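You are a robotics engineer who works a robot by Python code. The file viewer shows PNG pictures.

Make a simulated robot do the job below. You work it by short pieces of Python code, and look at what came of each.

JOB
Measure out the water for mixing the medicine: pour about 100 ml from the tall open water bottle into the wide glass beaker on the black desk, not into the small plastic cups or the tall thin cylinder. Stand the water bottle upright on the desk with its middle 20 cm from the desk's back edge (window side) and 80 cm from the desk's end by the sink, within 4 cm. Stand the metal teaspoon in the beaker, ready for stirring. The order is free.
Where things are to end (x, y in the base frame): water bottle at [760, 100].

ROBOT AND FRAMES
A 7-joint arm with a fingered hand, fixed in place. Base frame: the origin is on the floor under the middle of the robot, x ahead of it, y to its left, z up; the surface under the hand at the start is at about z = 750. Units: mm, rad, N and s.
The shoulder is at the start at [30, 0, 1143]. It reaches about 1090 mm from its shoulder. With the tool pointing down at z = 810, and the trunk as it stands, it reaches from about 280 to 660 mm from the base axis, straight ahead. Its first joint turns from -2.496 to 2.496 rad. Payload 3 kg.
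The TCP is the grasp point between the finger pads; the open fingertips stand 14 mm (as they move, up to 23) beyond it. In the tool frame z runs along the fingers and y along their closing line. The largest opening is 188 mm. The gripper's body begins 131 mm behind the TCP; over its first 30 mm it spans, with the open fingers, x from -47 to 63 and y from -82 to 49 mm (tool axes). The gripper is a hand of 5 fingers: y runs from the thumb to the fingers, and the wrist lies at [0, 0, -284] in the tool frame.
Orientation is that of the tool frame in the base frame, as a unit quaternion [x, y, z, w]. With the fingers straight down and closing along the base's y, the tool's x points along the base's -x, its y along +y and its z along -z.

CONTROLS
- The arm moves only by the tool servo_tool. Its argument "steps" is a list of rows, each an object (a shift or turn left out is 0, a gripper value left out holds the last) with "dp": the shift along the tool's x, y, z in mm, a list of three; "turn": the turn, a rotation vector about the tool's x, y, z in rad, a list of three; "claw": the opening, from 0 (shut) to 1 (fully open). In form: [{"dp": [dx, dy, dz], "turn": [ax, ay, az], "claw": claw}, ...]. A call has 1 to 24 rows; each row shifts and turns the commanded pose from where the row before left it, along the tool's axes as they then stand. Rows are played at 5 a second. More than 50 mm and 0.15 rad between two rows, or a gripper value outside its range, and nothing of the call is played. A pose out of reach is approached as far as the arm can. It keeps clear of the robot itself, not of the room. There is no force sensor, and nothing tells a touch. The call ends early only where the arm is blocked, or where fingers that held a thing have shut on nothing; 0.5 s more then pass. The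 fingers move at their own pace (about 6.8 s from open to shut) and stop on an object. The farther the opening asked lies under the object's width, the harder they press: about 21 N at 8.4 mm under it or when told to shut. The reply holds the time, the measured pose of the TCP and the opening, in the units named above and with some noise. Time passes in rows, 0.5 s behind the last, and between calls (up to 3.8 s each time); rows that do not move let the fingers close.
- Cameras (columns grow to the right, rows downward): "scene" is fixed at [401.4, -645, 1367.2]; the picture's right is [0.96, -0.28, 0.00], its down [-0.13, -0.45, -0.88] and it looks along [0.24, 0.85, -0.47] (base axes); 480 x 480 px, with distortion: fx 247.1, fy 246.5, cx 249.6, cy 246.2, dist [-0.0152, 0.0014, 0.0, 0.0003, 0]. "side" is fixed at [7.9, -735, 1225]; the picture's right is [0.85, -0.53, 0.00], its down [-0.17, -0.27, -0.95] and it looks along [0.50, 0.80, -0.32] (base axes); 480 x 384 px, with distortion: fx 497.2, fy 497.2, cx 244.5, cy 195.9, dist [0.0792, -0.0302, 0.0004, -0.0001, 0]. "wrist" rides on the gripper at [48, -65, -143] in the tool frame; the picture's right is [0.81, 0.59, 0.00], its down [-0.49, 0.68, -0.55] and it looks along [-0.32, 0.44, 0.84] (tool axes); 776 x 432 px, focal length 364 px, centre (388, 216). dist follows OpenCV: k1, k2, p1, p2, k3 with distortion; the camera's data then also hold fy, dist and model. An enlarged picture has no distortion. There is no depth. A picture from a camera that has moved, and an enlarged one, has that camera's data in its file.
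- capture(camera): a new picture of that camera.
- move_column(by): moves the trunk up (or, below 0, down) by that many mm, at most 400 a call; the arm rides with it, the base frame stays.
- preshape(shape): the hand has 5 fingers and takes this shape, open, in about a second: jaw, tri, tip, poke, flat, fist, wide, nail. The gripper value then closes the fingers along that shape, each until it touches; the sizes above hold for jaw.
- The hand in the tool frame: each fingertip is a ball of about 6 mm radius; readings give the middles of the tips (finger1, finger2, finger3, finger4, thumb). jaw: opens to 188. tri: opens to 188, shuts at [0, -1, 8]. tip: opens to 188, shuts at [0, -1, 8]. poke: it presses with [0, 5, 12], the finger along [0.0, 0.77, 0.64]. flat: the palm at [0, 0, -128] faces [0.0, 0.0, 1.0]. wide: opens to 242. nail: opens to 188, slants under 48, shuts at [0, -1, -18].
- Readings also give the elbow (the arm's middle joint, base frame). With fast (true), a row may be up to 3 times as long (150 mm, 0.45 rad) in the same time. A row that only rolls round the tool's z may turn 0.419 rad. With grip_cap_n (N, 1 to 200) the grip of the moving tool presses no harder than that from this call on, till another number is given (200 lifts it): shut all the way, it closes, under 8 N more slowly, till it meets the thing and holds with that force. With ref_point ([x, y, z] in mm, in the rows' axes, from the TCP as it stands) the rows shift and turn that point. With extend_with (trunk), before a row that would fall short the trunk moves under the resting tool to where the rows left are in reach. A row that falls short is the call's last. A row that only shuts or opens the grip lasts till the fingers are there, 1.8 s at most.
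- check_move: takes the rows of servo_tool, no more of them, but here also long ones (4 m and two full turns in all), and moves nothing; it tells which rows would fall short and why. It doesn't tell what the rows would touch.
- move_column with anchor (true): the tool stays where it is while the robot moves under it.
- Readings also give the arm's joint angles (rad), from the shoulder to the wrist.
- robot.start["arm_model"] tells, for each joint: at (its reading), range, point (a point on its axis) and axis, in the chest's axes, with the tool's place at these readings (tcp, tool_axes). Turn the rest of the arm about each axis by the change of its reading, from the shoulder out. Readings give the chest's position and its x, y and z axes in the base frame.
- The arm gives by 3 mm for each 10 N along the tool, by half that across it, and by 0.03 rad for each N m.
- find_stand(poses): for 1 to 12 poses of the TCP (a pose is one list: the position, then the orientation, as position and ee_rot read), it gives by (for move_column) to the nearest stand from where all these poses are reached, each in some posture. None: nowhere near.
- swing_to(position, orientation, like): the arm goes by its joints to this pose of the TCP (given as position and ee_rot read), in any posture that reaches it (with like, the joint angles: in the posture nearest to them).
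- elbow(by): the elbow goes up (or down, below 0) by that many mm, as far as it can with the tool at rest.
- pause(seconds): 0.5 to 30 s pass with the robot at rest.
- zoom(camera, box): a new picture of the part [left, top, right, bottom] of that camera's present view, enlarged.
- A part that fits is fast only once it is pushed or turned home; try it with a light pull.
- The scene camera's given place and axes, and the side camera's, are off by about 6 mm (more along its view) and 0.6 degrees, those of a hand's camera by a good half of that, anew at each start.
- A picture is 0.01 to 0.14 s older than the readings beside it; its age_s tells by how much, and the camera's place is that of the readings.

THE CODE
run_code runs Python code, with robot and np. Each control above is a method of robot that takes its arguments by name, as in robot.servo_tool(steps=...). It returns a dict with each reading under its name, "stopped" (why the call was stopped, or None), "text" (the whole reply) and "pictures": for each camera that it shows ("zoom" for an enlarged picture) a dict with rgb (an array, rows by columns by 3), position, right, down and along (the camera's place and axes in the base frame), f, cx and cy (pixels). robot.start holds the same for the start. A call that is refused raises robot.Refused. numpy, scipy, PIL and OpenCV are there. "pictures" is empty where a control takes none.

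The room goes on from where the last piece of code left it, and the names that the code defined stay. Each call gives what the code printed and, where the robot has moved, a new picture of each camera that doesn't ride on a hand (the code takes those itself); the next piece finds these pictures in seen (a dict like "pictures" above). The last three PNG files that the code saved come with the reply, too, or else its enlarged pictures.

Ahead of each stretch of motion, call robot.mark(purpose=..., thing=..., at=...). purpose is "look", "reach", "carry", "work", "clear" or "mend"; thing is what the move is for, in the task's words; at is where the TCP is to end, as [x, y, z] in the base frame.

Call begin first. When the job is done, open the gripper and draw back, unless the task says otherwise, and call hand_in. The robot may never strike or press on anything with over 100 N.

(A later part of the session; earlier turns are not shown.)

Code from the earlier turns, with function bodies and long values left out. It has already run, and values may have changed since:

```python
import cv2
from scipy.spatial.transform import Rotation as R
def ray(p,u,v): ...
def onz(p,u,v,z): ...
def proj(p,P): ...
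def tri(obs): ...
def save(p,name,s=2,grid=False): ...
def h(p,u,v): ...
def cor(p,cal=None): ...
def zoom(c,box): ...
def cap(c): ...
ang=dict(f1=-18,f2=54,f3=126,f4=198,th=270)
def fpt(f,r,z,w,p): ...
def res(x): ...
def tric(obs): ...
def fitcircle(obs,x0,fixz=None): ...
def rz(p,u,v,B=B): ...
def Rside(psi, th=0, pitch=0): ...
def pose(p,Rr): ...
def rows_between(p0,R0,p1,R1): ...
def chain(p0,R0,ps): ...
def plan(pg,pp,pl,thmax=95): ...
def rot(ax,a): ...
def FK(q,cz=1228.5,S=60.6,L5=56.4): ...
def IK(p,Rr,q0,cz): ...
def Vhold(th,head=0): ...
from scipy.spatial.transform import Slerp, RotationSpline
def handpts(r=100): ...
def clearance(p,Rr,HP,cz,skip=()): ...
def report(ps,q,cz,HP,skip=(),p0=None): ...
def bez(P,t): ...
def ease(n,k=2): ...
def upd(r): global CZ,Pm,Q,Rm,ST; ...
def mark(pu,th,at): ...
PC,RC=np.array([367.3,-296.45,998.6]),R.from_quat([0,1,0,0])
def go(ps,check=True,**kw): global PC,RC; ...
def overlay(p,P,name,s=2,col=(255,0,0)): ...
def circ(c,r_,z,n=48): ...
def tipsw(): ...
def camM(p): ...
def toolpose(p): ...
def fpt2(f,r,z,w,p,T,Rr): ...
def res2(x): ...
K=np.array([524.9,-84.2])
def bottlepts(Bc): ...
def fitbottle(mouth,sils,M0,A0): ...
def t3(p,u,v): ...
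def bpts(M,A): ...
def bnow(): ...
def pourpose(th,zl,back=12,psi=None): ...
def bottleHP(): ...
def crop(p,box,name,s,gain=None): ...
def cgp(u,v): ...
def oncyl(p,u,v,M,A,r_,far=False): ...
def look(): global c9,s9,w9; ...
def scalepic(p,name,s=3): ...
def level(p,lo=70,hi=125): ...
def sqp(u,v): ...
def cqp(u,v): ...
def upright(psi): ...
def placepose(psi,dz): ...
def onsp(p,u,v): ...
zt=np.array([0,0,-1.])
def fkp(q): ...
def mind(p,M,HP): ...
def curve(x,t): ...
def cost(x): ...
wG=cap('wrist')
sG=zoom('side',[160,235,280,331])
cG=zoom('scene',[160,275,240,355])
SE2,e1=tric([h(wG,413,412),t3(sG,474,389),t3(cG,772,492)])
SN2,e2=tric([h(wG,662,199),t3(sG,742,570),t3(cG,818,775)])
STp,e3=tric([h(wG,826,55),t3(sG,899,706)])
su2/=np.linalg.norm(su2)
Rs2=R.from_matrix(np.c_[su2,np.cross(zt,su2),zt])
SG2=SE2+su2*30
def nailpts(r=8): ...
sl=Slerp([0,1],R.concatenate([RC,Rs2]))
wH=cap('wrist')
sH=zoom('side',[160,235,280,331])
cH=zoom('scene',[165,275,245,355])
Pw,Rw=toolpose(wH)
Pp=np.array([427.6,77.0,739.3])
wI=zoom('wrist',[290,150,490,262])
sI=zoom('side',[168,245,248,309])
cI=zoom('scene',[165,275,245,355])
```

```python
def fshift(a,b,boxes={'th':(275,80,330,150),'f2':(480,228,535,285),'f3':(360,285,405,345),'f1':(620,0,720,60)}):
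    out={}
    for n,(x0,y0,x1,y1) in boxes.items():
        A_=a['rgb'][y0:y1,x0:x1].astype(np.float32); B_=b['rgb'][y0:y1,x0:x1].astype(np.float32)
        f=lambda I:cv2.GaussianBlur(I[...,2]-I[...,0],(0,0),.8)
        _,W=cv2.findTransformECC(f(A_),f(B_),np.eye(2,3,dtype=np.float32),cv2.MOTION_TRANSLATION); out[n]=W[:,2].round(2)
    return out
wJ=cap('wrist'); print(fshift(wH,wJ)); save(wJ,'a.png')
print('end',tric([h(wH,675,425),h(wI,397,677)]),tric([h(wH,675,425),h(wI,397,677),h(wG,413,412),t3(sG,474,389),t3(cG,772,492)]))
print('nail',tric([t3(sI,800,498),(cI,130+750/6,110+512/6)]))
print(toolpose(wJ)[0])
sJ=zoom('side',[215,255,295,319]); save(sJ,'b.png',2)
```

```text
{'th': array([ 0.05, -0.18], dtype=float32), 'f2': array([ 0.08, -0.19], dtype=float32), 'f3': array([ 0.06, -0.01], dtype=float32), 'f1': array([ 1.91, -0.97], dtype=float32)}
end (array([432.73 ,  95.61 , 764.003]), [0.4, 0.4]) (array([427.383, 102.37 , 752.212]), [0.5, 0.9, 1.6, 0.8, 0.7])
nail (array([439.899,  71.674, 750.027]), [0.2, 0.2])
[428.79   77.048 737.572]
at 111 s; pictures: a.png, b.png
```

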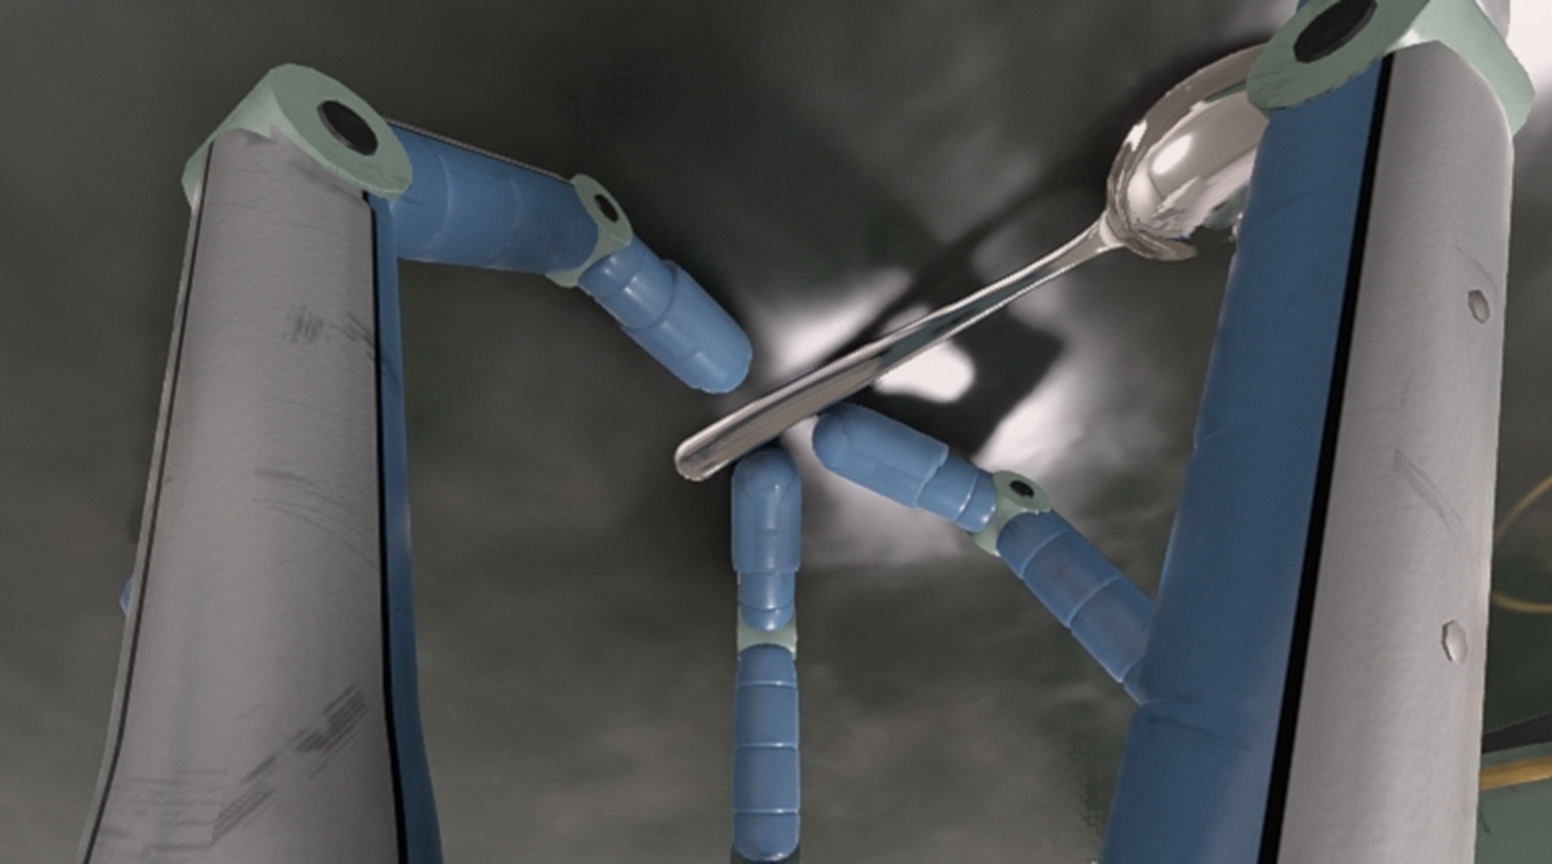

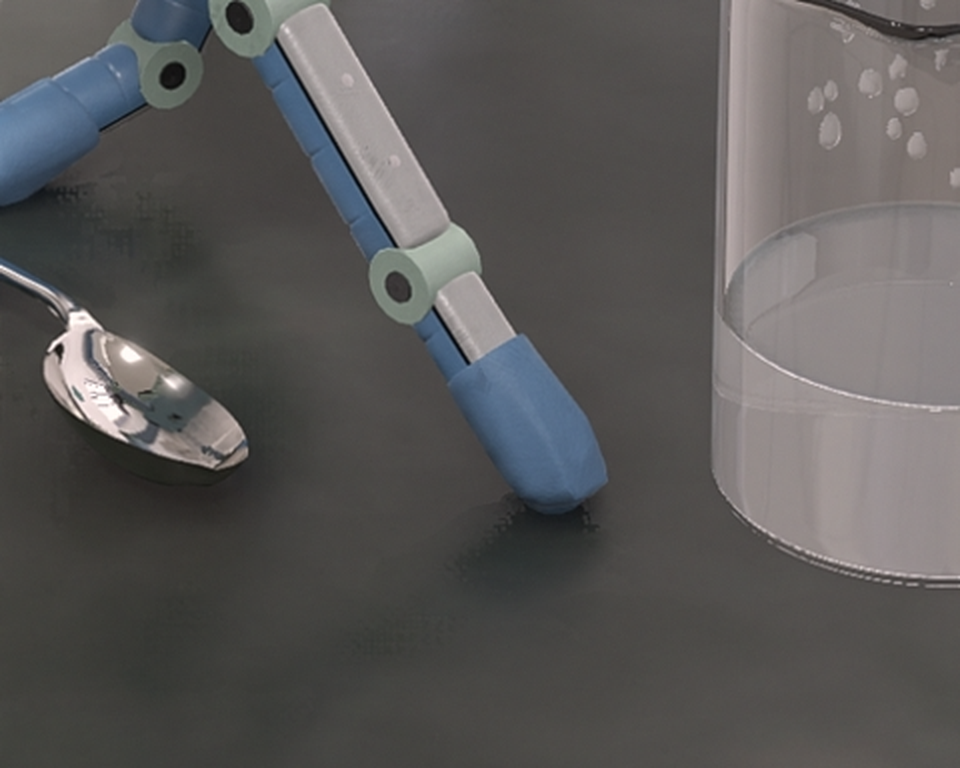

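```python
Pp=PC+[-0.8,0,-0.8]
mark('reach','metal teaspoon',Pp)
r=go([(Pp,RC),(Pp,RC,0.0),(Pp,RC,0.0)],check=False,grip_cap_n=5)
def lookp():
    global wI,sI,cI
    wI=zoom('wrist',[290,150,490,262]); save(wI,'a.png'); sI=zoom('side',[168,245,248,309]); save(sI,'b.png',3); cI=zoom('scene',[165,275,245,355]); crop(cI,[130,110,350,330],'c.png',5)
    print(toolpose(wI)[0]-PC)
lookp()
```

```text
t 112.3 stopped None pos [427.7  77.  740.6] w 7.1 q [ 0.037  0.276 -0.393  0.48  -1.96  -0.178 -0.511] 
 tips [[132.7, -43.0, -14.1], [5.0, 7.2, -19.0], [-4.8, 7.7, -19.0], [-133.7, -42.7, -13.5], [-0.6, -9.6, -19.4]]
 err [0.9 0.  2.1] [-0.084 -0.567 -0.238]
[ 1.585 -0.429  1.708]
at 112 s; pictures: scene, side, a.png, b.png, c.png
```

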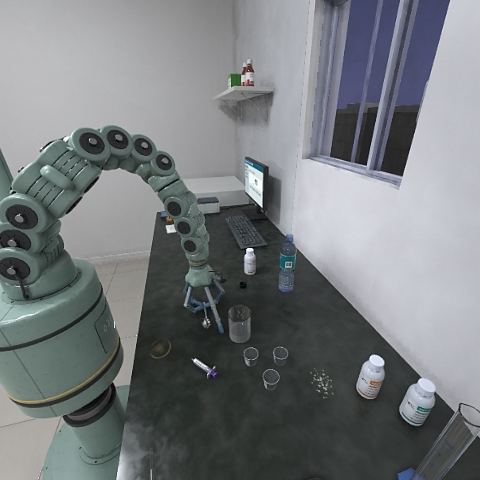

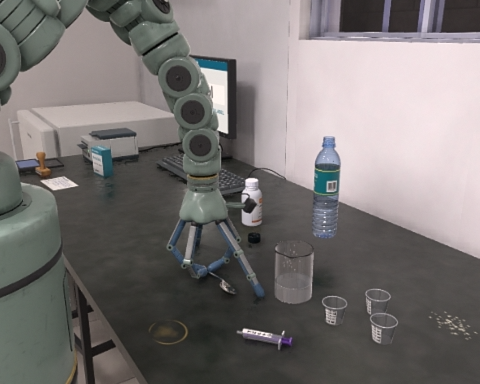

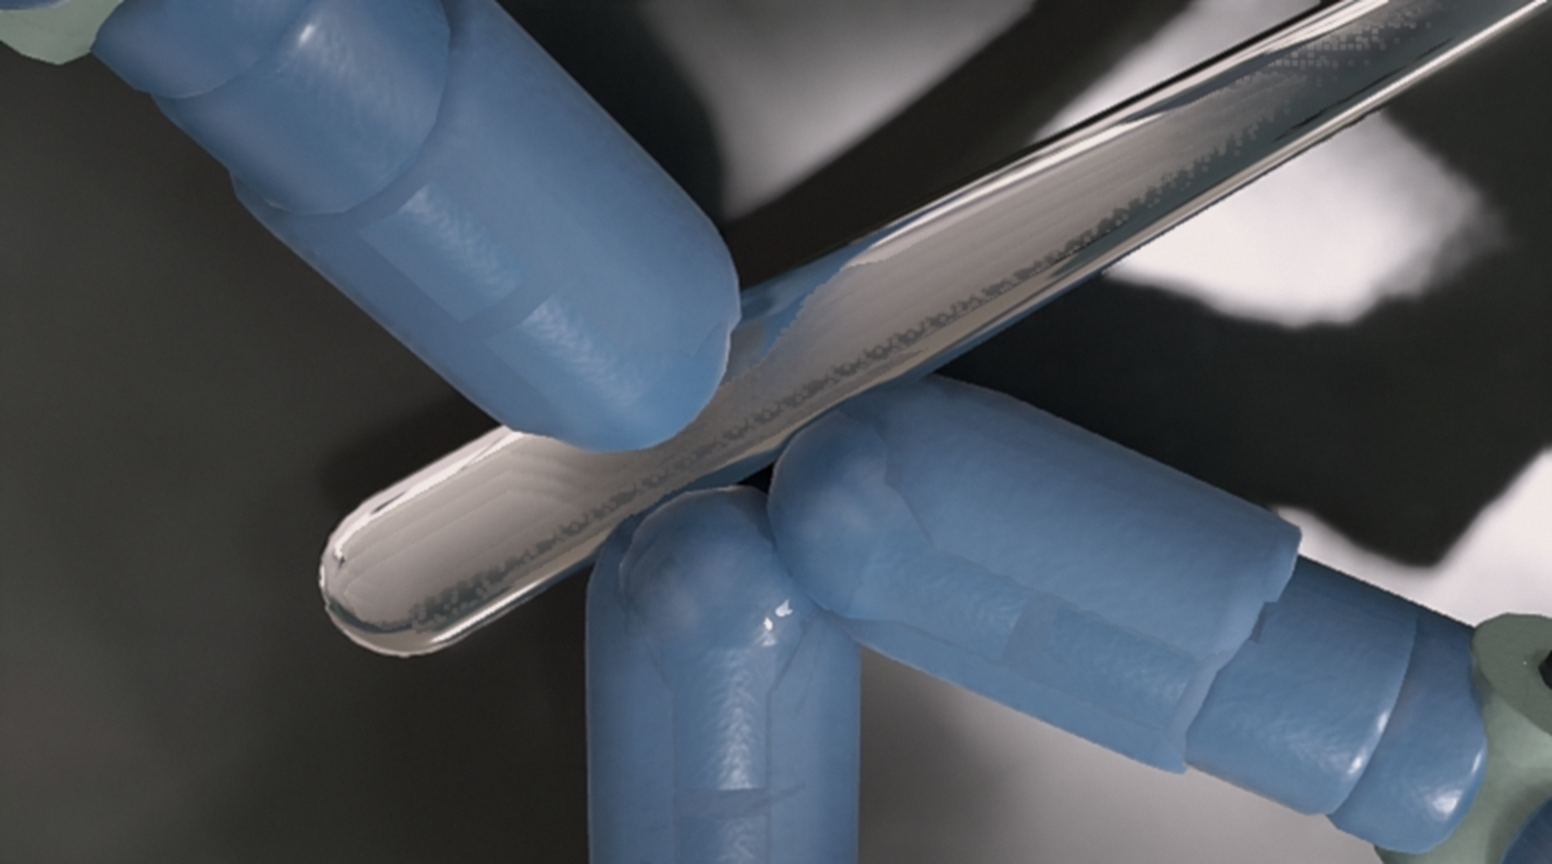

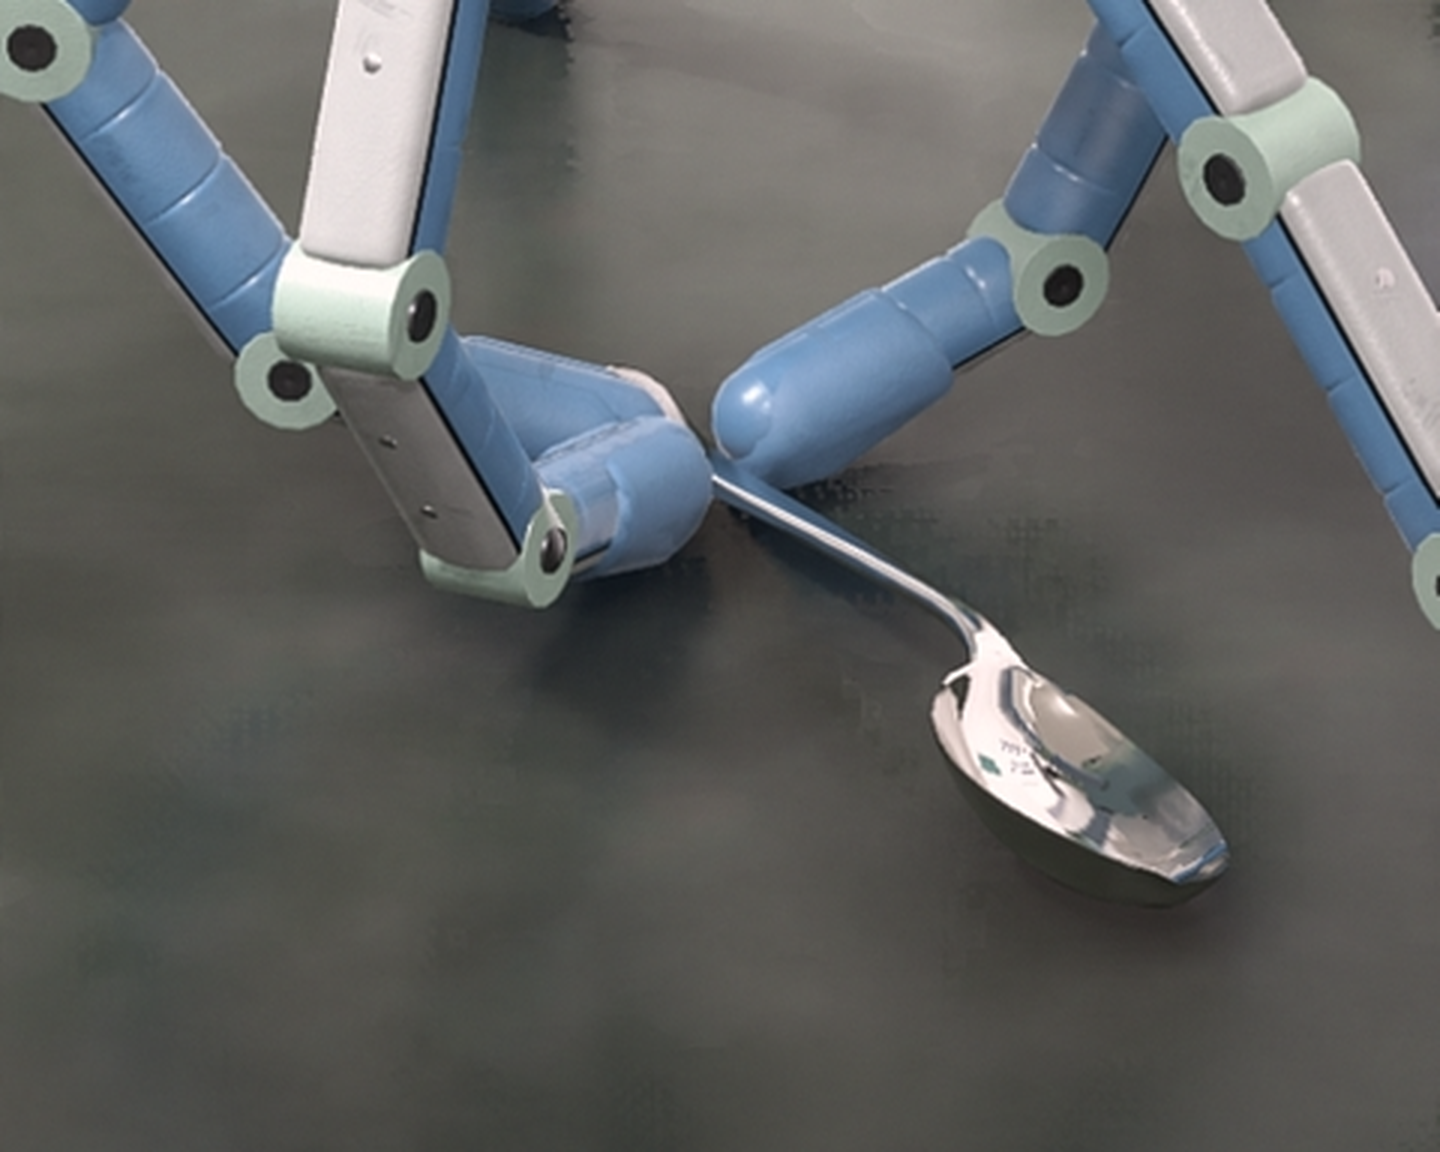

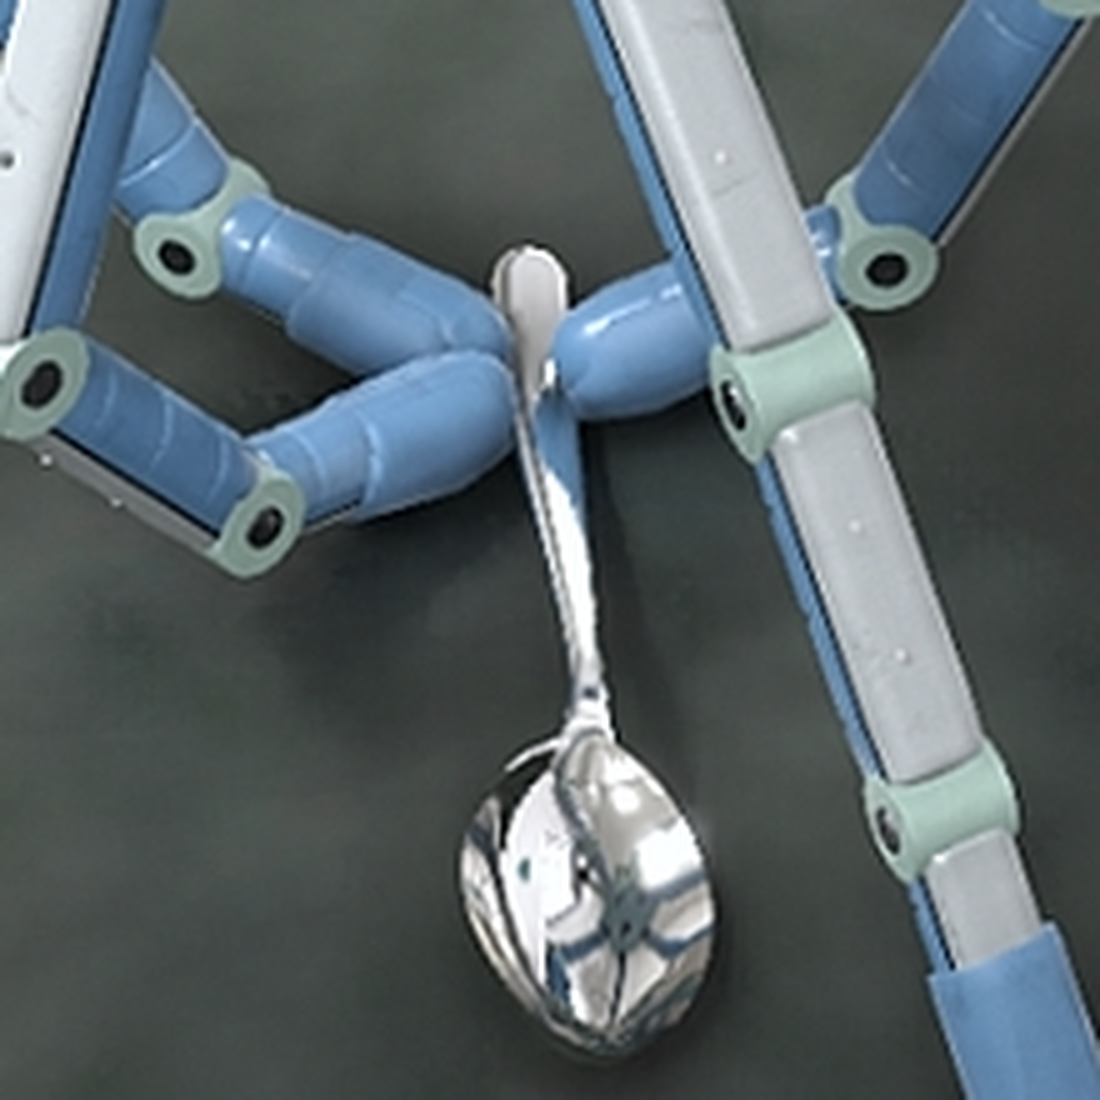

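```python
mark('carry','metal teaspoon',[K[0],K[1],870])
r=go([(PC+[0,0,d],RC) for d in (4,11,19,27,33)])
wK=cap('wrist'); save(wK,'a.png'); sK=zoom('side',[168,232,268,312]); save(sK,'b.png',3); cK=zoom('scene',[165,268,245,348]); crop(cK,[130,110,350,330],'c.png',5)
```

```text
t 113.8 stopped None pos [426.   76.  769.8] w 4.8 q [ 0.054  0.244 -0.426  0.478 -1.974 -0.218 -0.471] 
 tips [[108.6, -36.2, 2.6], [5.0, 7.2, -19.0], [-4.3, 5.7, -19.8], [-109.4, -34.4, 1.8], [0.1, -10.2, -18.5]]
 err [-0.8 -1.  -1.7] [-0.162  0.001 -0.076]
at 114 s; pictures: scene, side, a.png, b.png, c.png
```

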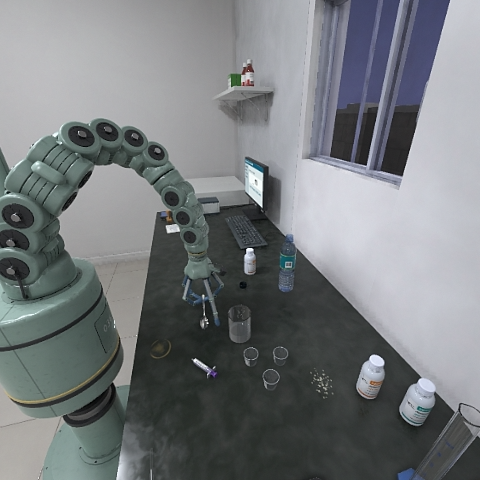

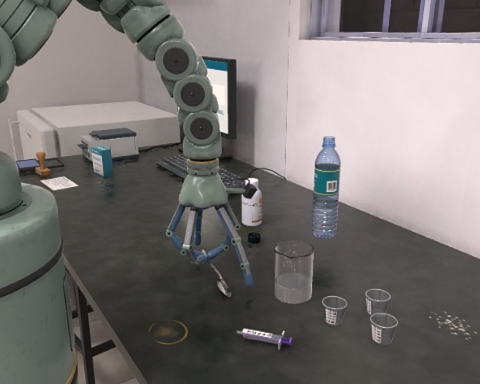

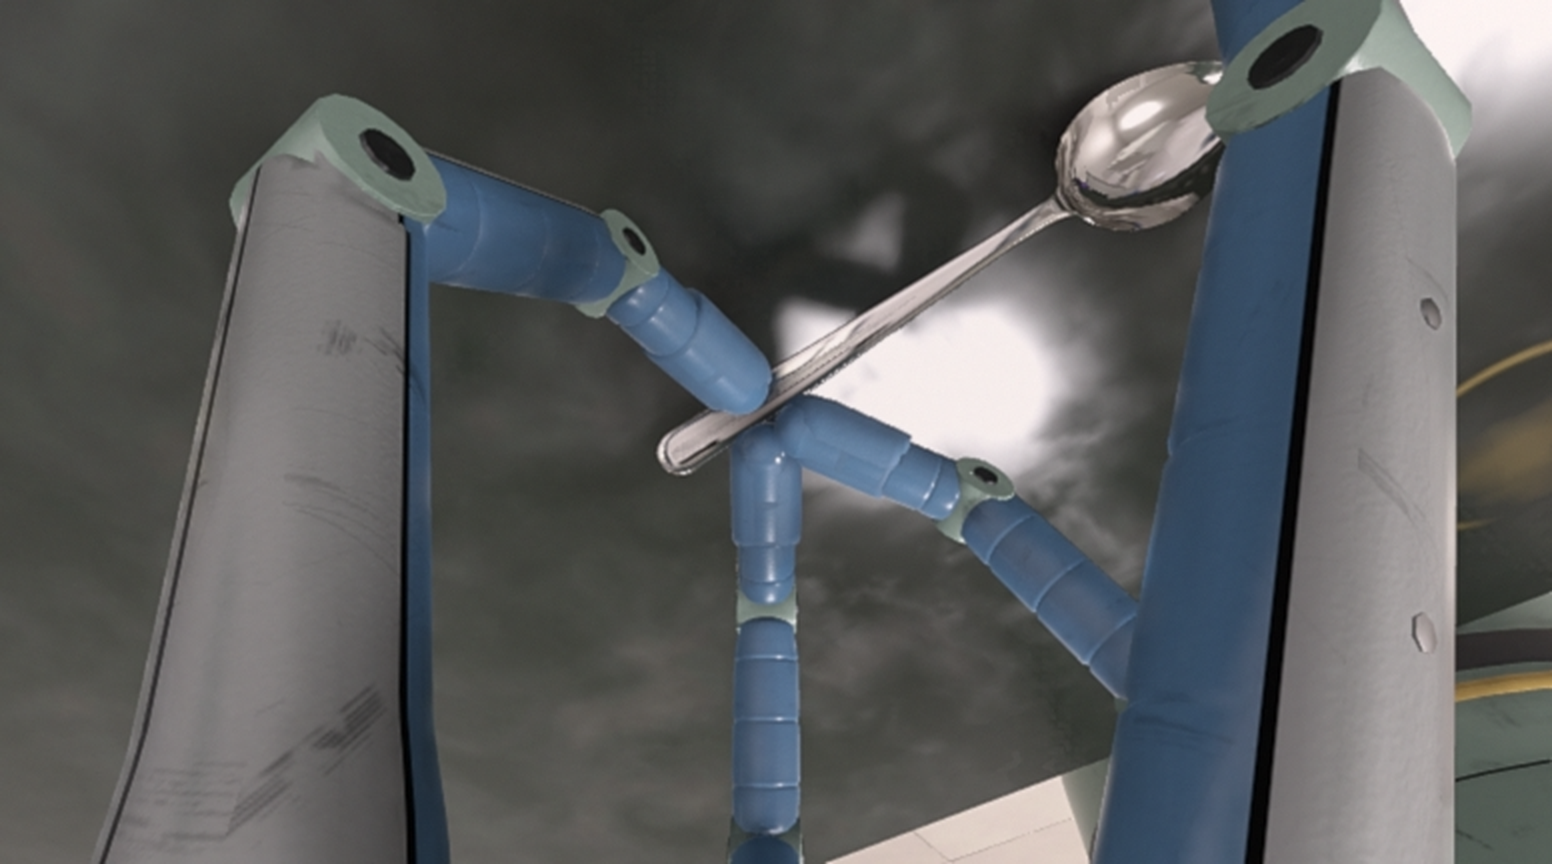

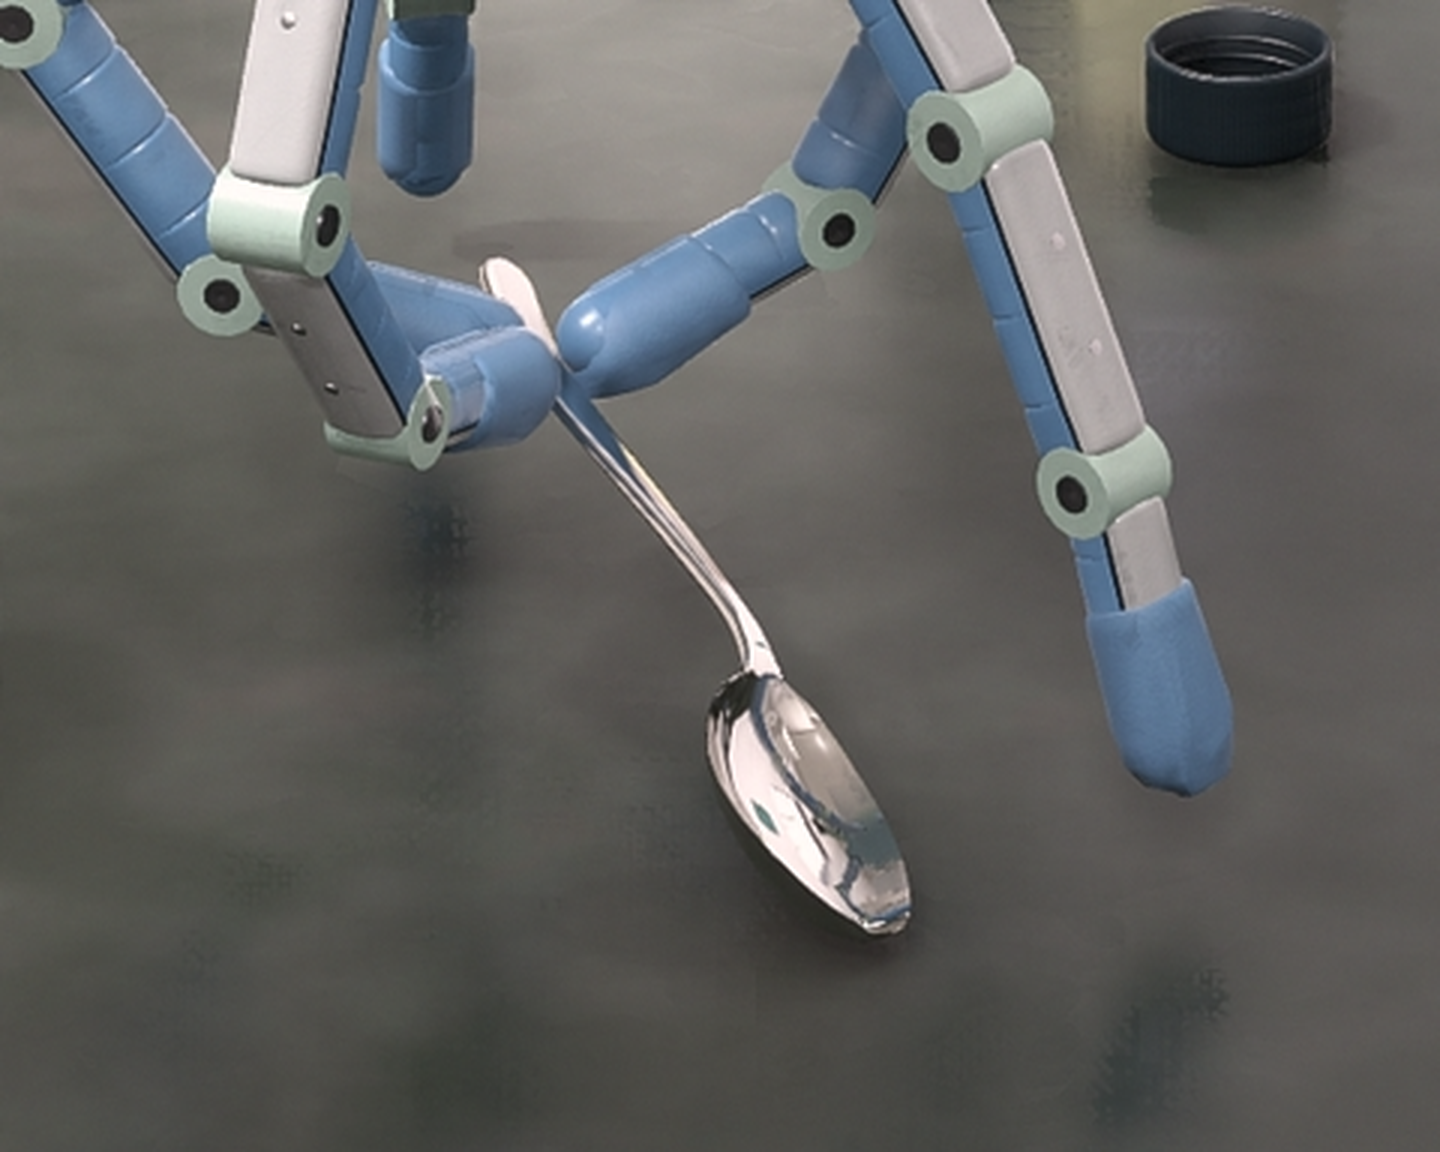

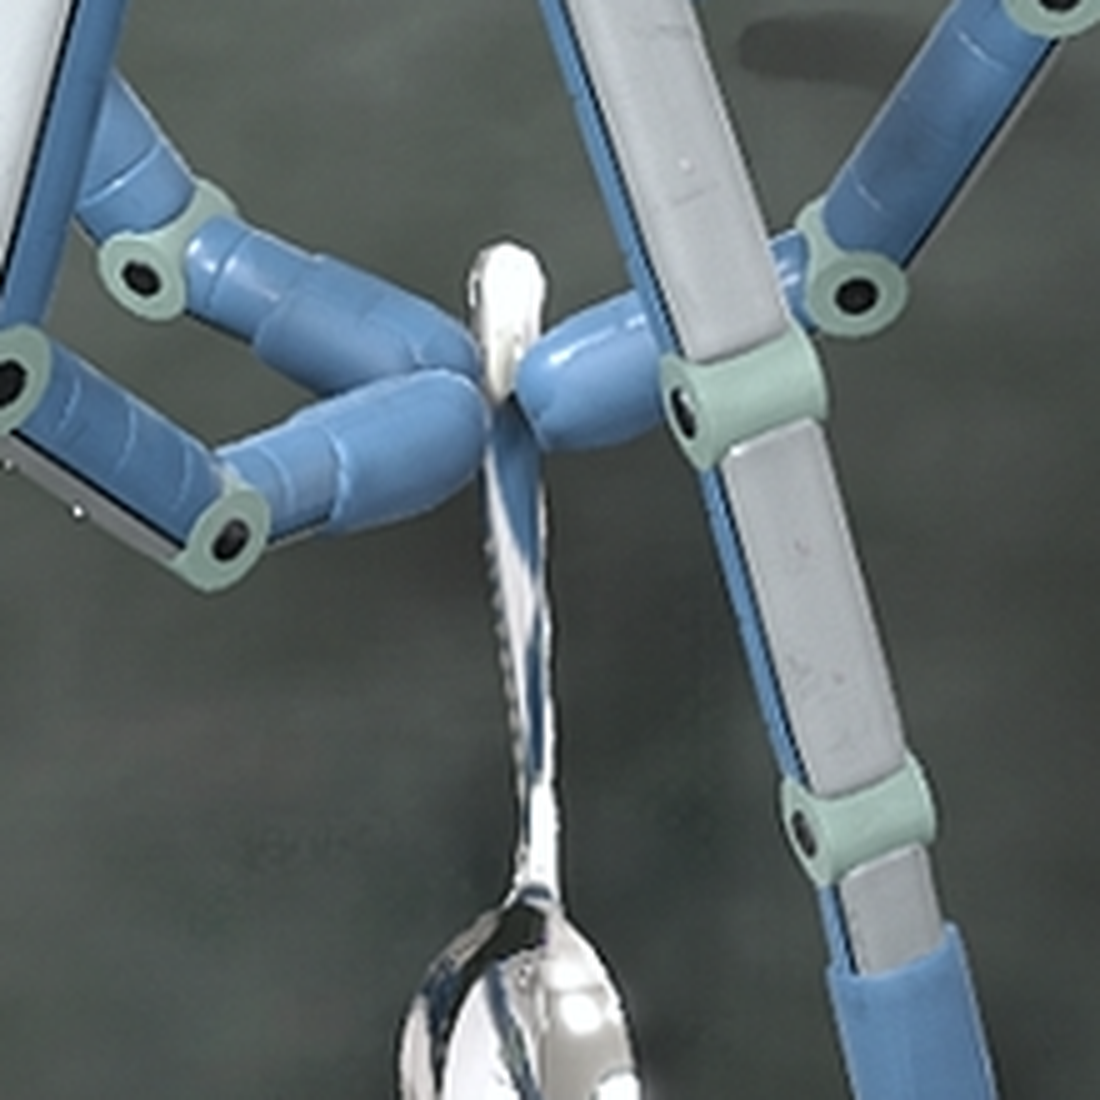

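```python
def cKp(u,v): return (cK,130+u/5,110+v/5)
E3=tric([h(wK,664,463),t3(sK,492,258),cKp(505,243)]); N3=tric([h(wK,1066,200),t3(sK,763,675),cKp(538,900)]); print(E3,N3)
wL=cap('wrist'); cL=zoom('scene',[165,268,245,348]); save(wL,'a.png',1); save(cL,'b.png',3)
print(RC.inv().apply(E3[0]-PC),RC.inv().apply(N3[0]-PC))
```

```text
(array([432.12 ,  98.634, 791.518]), [0.6, 0.3, 0.3]) (array([423.744,   6.408, 770.603]), [0.3, 0.4, 0.5])
[-21.686  -5.104 -20.018] [70.619  2.351  0.897]
at 114 s; pictures: a.png, b.png
```

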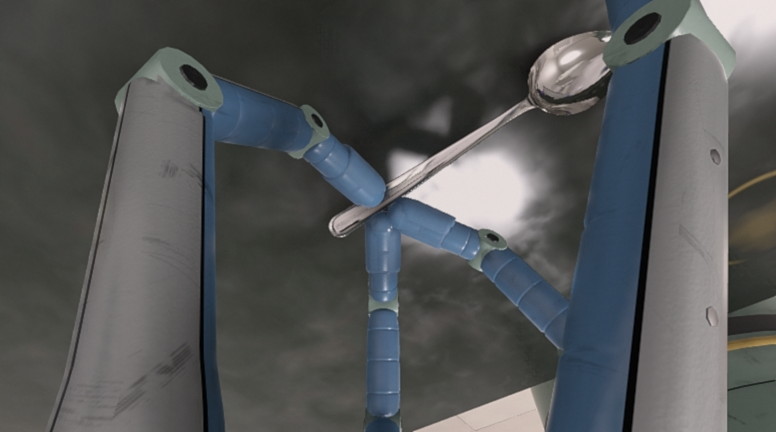

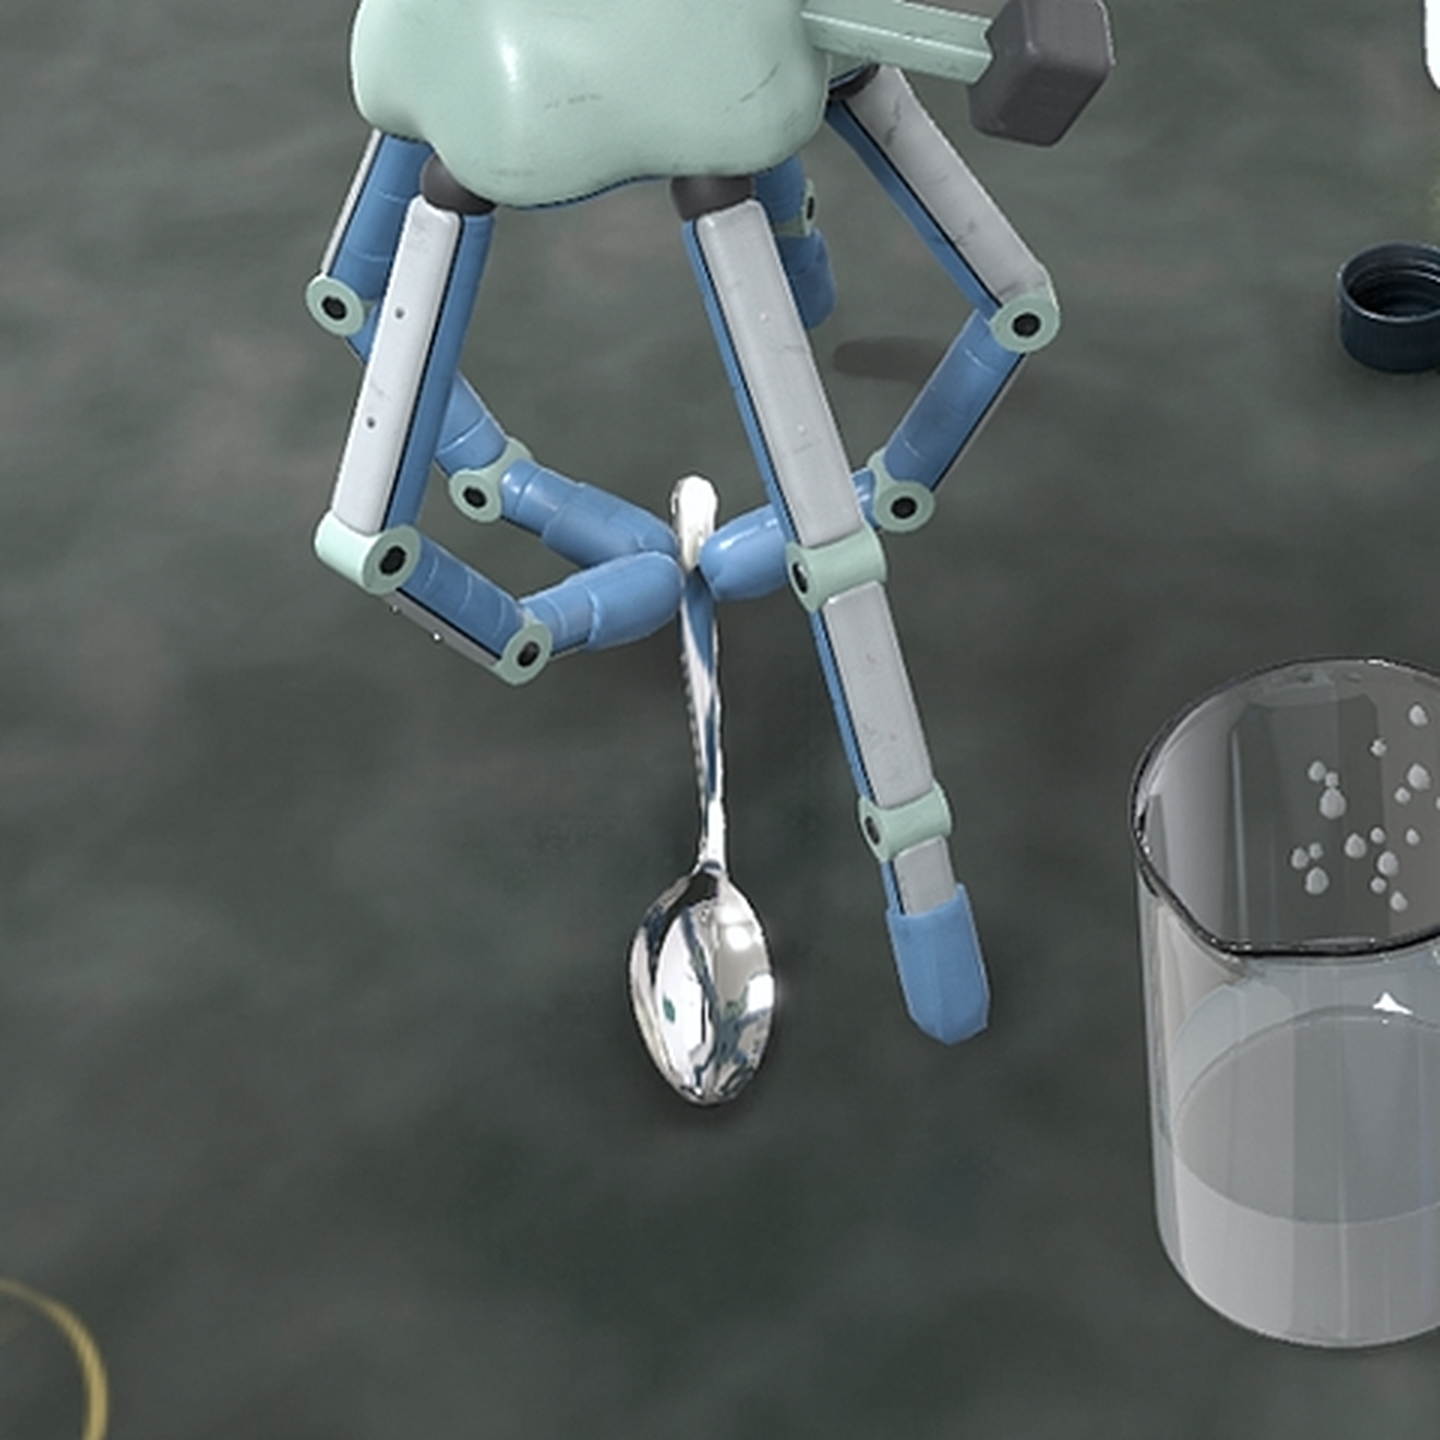

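```python
TP=tric([t3(sK,897,931),t3(cL,706,1104)]); print(TP)
TIPt=RC.inv().apply(TP[0]-PC); GRt=np.array([0,-2,-15.]); print(TIPt)
def nailpts2(sp=(114,2.6)):
    P=nailpts(8)
    ex=[]
    for f in ('f1','f4'):
        a=np.radians(ang[f]); kn=np.array([[36,-135],[78,-72],[102,-31],sp])
        for i in range(3):
            for t in np.linspace(0,1,8):
                k=kn[i]*(1-t)+kn[i+1]*t; ex.append([k[0]*np.cos(a),k[0]*np.sin(a),k[1],7.5])
    return np.vstack([P,ex]),np.vstack([P[24:72],P[96:],ex])
HPall,HPn=nailpts2()
P_s,R_s=PC.copy(),RC
def standpose(al,yaw,dz):
    Rr=R.from_euler('z',yaw,degrees=True)*R_s*R.from_euler('y',-al,degrees=True)
    return TP[0]+[0,0,dz]-Rr.apply(TIPt),Rr
st=[standpose(60*t,-35*t,14*t) for t in ease(18,3)]
print(st[-1][1].as_matrix())
q=report(st,Q,CZ,HPn,p0=(PC,RC))
print([clearance(a,b,HPall,CZ)[:2] for a,b in st[::3]])
st1=[standpose(32*t,-19*t,8*t) for t in ease(10,3)]
r=go(st1)
wK=cap('wrist'); save(wK,'a.png'); sK=zoom('side',[150,205,290,317]); save(sK,'b.png',3); cK=zoom('scene',[160,268,245,353]); save(cK,'c.png',3)
```

```text
(array([416.715, -38.883, 757.366]), [0.9, 0.9])
[115.978   8.927  14.134]
[[-0.291 -0.813  0.504]
 [-0.407  0.582  0.704]
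 [-0.866 -0.    -0.5  ]]
[428.  77. 774.] 3 0.02 [ 0.06  0.24 -0.41  0.48 -1.97 -0.22 -0.49] 0.0 [('desk', 11), ('beaker', 39), ('cap', 111)]
[431.  76. 779.] 6 0.04 [ 0.09  0.24 -0.4   0.48 -1.95 -0.22 -0.53] 0.0 [('desk', 12), ('beaker', 38), ('cap', 107)]
[434.  74. 786.] 9 0.07 [ 0.12  0.23 -0.37  0.49 -1.93 -0.23 -0.6 ] 0.0 [('desk', 13), ('beaker', 36), ('cap', 102)]
[439.  71. 795.] 10 0.08 [ 0.17  0.23 -0.34  0.49 -1.9  -0.24 -0.67] 0.0 [('desk', 14), ('beaker', 35), ('cap', 99)]
[443.  67. 803.] 10 0.08 [ 0.21  0.23 -0.31  0.49 -1.87 -0.25 -0.74] 0.0 [('desk', 15), ('beaker', 33), ('cap', 99)]
[446.  63. 812.] 10 0.08 [ 0.26  0.22 -0.28  0.5  -1.84 -0.26 -0.81] 0.0 [('desk', 16), ('beaker', 32), ('cap', 103)]
[449.  58. 819.] 10 0.08 [ 0.31  0.22 -0.26  0.5  -1.82 -0.27 -0.88] 0.0 [('desk', 18), ('beaker', 31), ('cap', 110)]
[452.  53. 827.] 10 0.08 [ 0.36  0.22 -0.23  0.51 -1.79 -0.28 -0.94] 0.0 [('desk', 19), ('beaker', 31), ('cap', 120)]
[454.  47. 835.] 10 0.08 [ 0.41  0.23 -0.21  0.51 -1.77 -0.29 -1.01] 0.0 [('desk', 20), ('beaker', 30), ('c1', 126)]
[456.  41. 842.] 10 0.08 [ 0.46  0.23 -0.19  0.52 -1.75 -0.3  -1.07] 0.0 [('desk', 21), ('beaker', 30), ('c1', 124)]
[457.  34. 848.] 9 0.08 [ 0.51  0.23 -0.17  0.53 -1.74 -0.31 -1.14] 0.0 [('desk', 21), ('beaker', 30), ('c1', 121)]
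[457.  27. 855.] 9 0.08 [ 0.57  0.24 -0.15  0.53 -1.73 -0.32 -1.2 ] 0.0 [('desk', 22), ('beaker', 30), ('c1', 119)]
[457.  20. 861.] 9 0.08 [ 0.62  0.24 -0.13  0.54 -1.72 -0.33 -1.27] 0.0 [('desk', 23), ('beaker', 30), ('c1', 118)]
[456.  13. 866.] 9 0.08 [ 0.68  0.25 -0.11  0.54 -1.71 -0.35 -1.33] 0.0 [('desk', 24), ('beaker', 31), ('c1', 116)]
[455.   6. 871.] 9 0.08 [ 0.74  0.26 -0.09  0.55 -1.71 -0.36 -1.39] 0.0 [('desk', 24), ('beaker', 32), ('c1', 115)]
[453.  -1. 875.] 8 0.07 [ 0.78  0.27 -0.08  0.55 -1.71 -0.37 -1.45] 0.0 [('desk', 25), ('beaker', 33), ('c1', 115)]
[451.  -5. 878.] 5 0.04 [ 0.82  0.28 -0.07  0.55 -1.71 -0.38 -1.48] 0.0 [('desk', 25), ('beaker', 33), ('c1', 115)]
[451.  -7. 879.] 3 0.02 [ 0.83  0.29 -0.06  0.55 -1.72 -0.38 -1.5 ] 0.0 [('desk', 25), ('beaker', 34), ('c1', 115)]
[[('desk', 11), ('beaker', 16)], [('desk', 14), ('beaker', 16)], [('desk', 18), ('beaker', 20)], [('desk', 21), ('beaker', 27)], [('desk', 16), ('beaker', 30)], [('desk', 11), ('beaker', 33)]]
t 116.4 stopped None pos [455.9  43.7 837.9] w 4.8 q [ 0.358  0.234 -0.037  0.518 -2.021 -0.23  -0.976] 
 tips [[109.7, -35.7, 3.0], [5.0, 7.2, -19.0], [-4.7, 5.9, -18.5], [-108.7, -36.0, 1.2], [0.1, -10.2, -18.5]]
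 err [ 0.334 -0.041 -0.911] [-0.173  0.026  0.084]
at 116 s; pictures: scene, side, a.png, b.png, c.png
```

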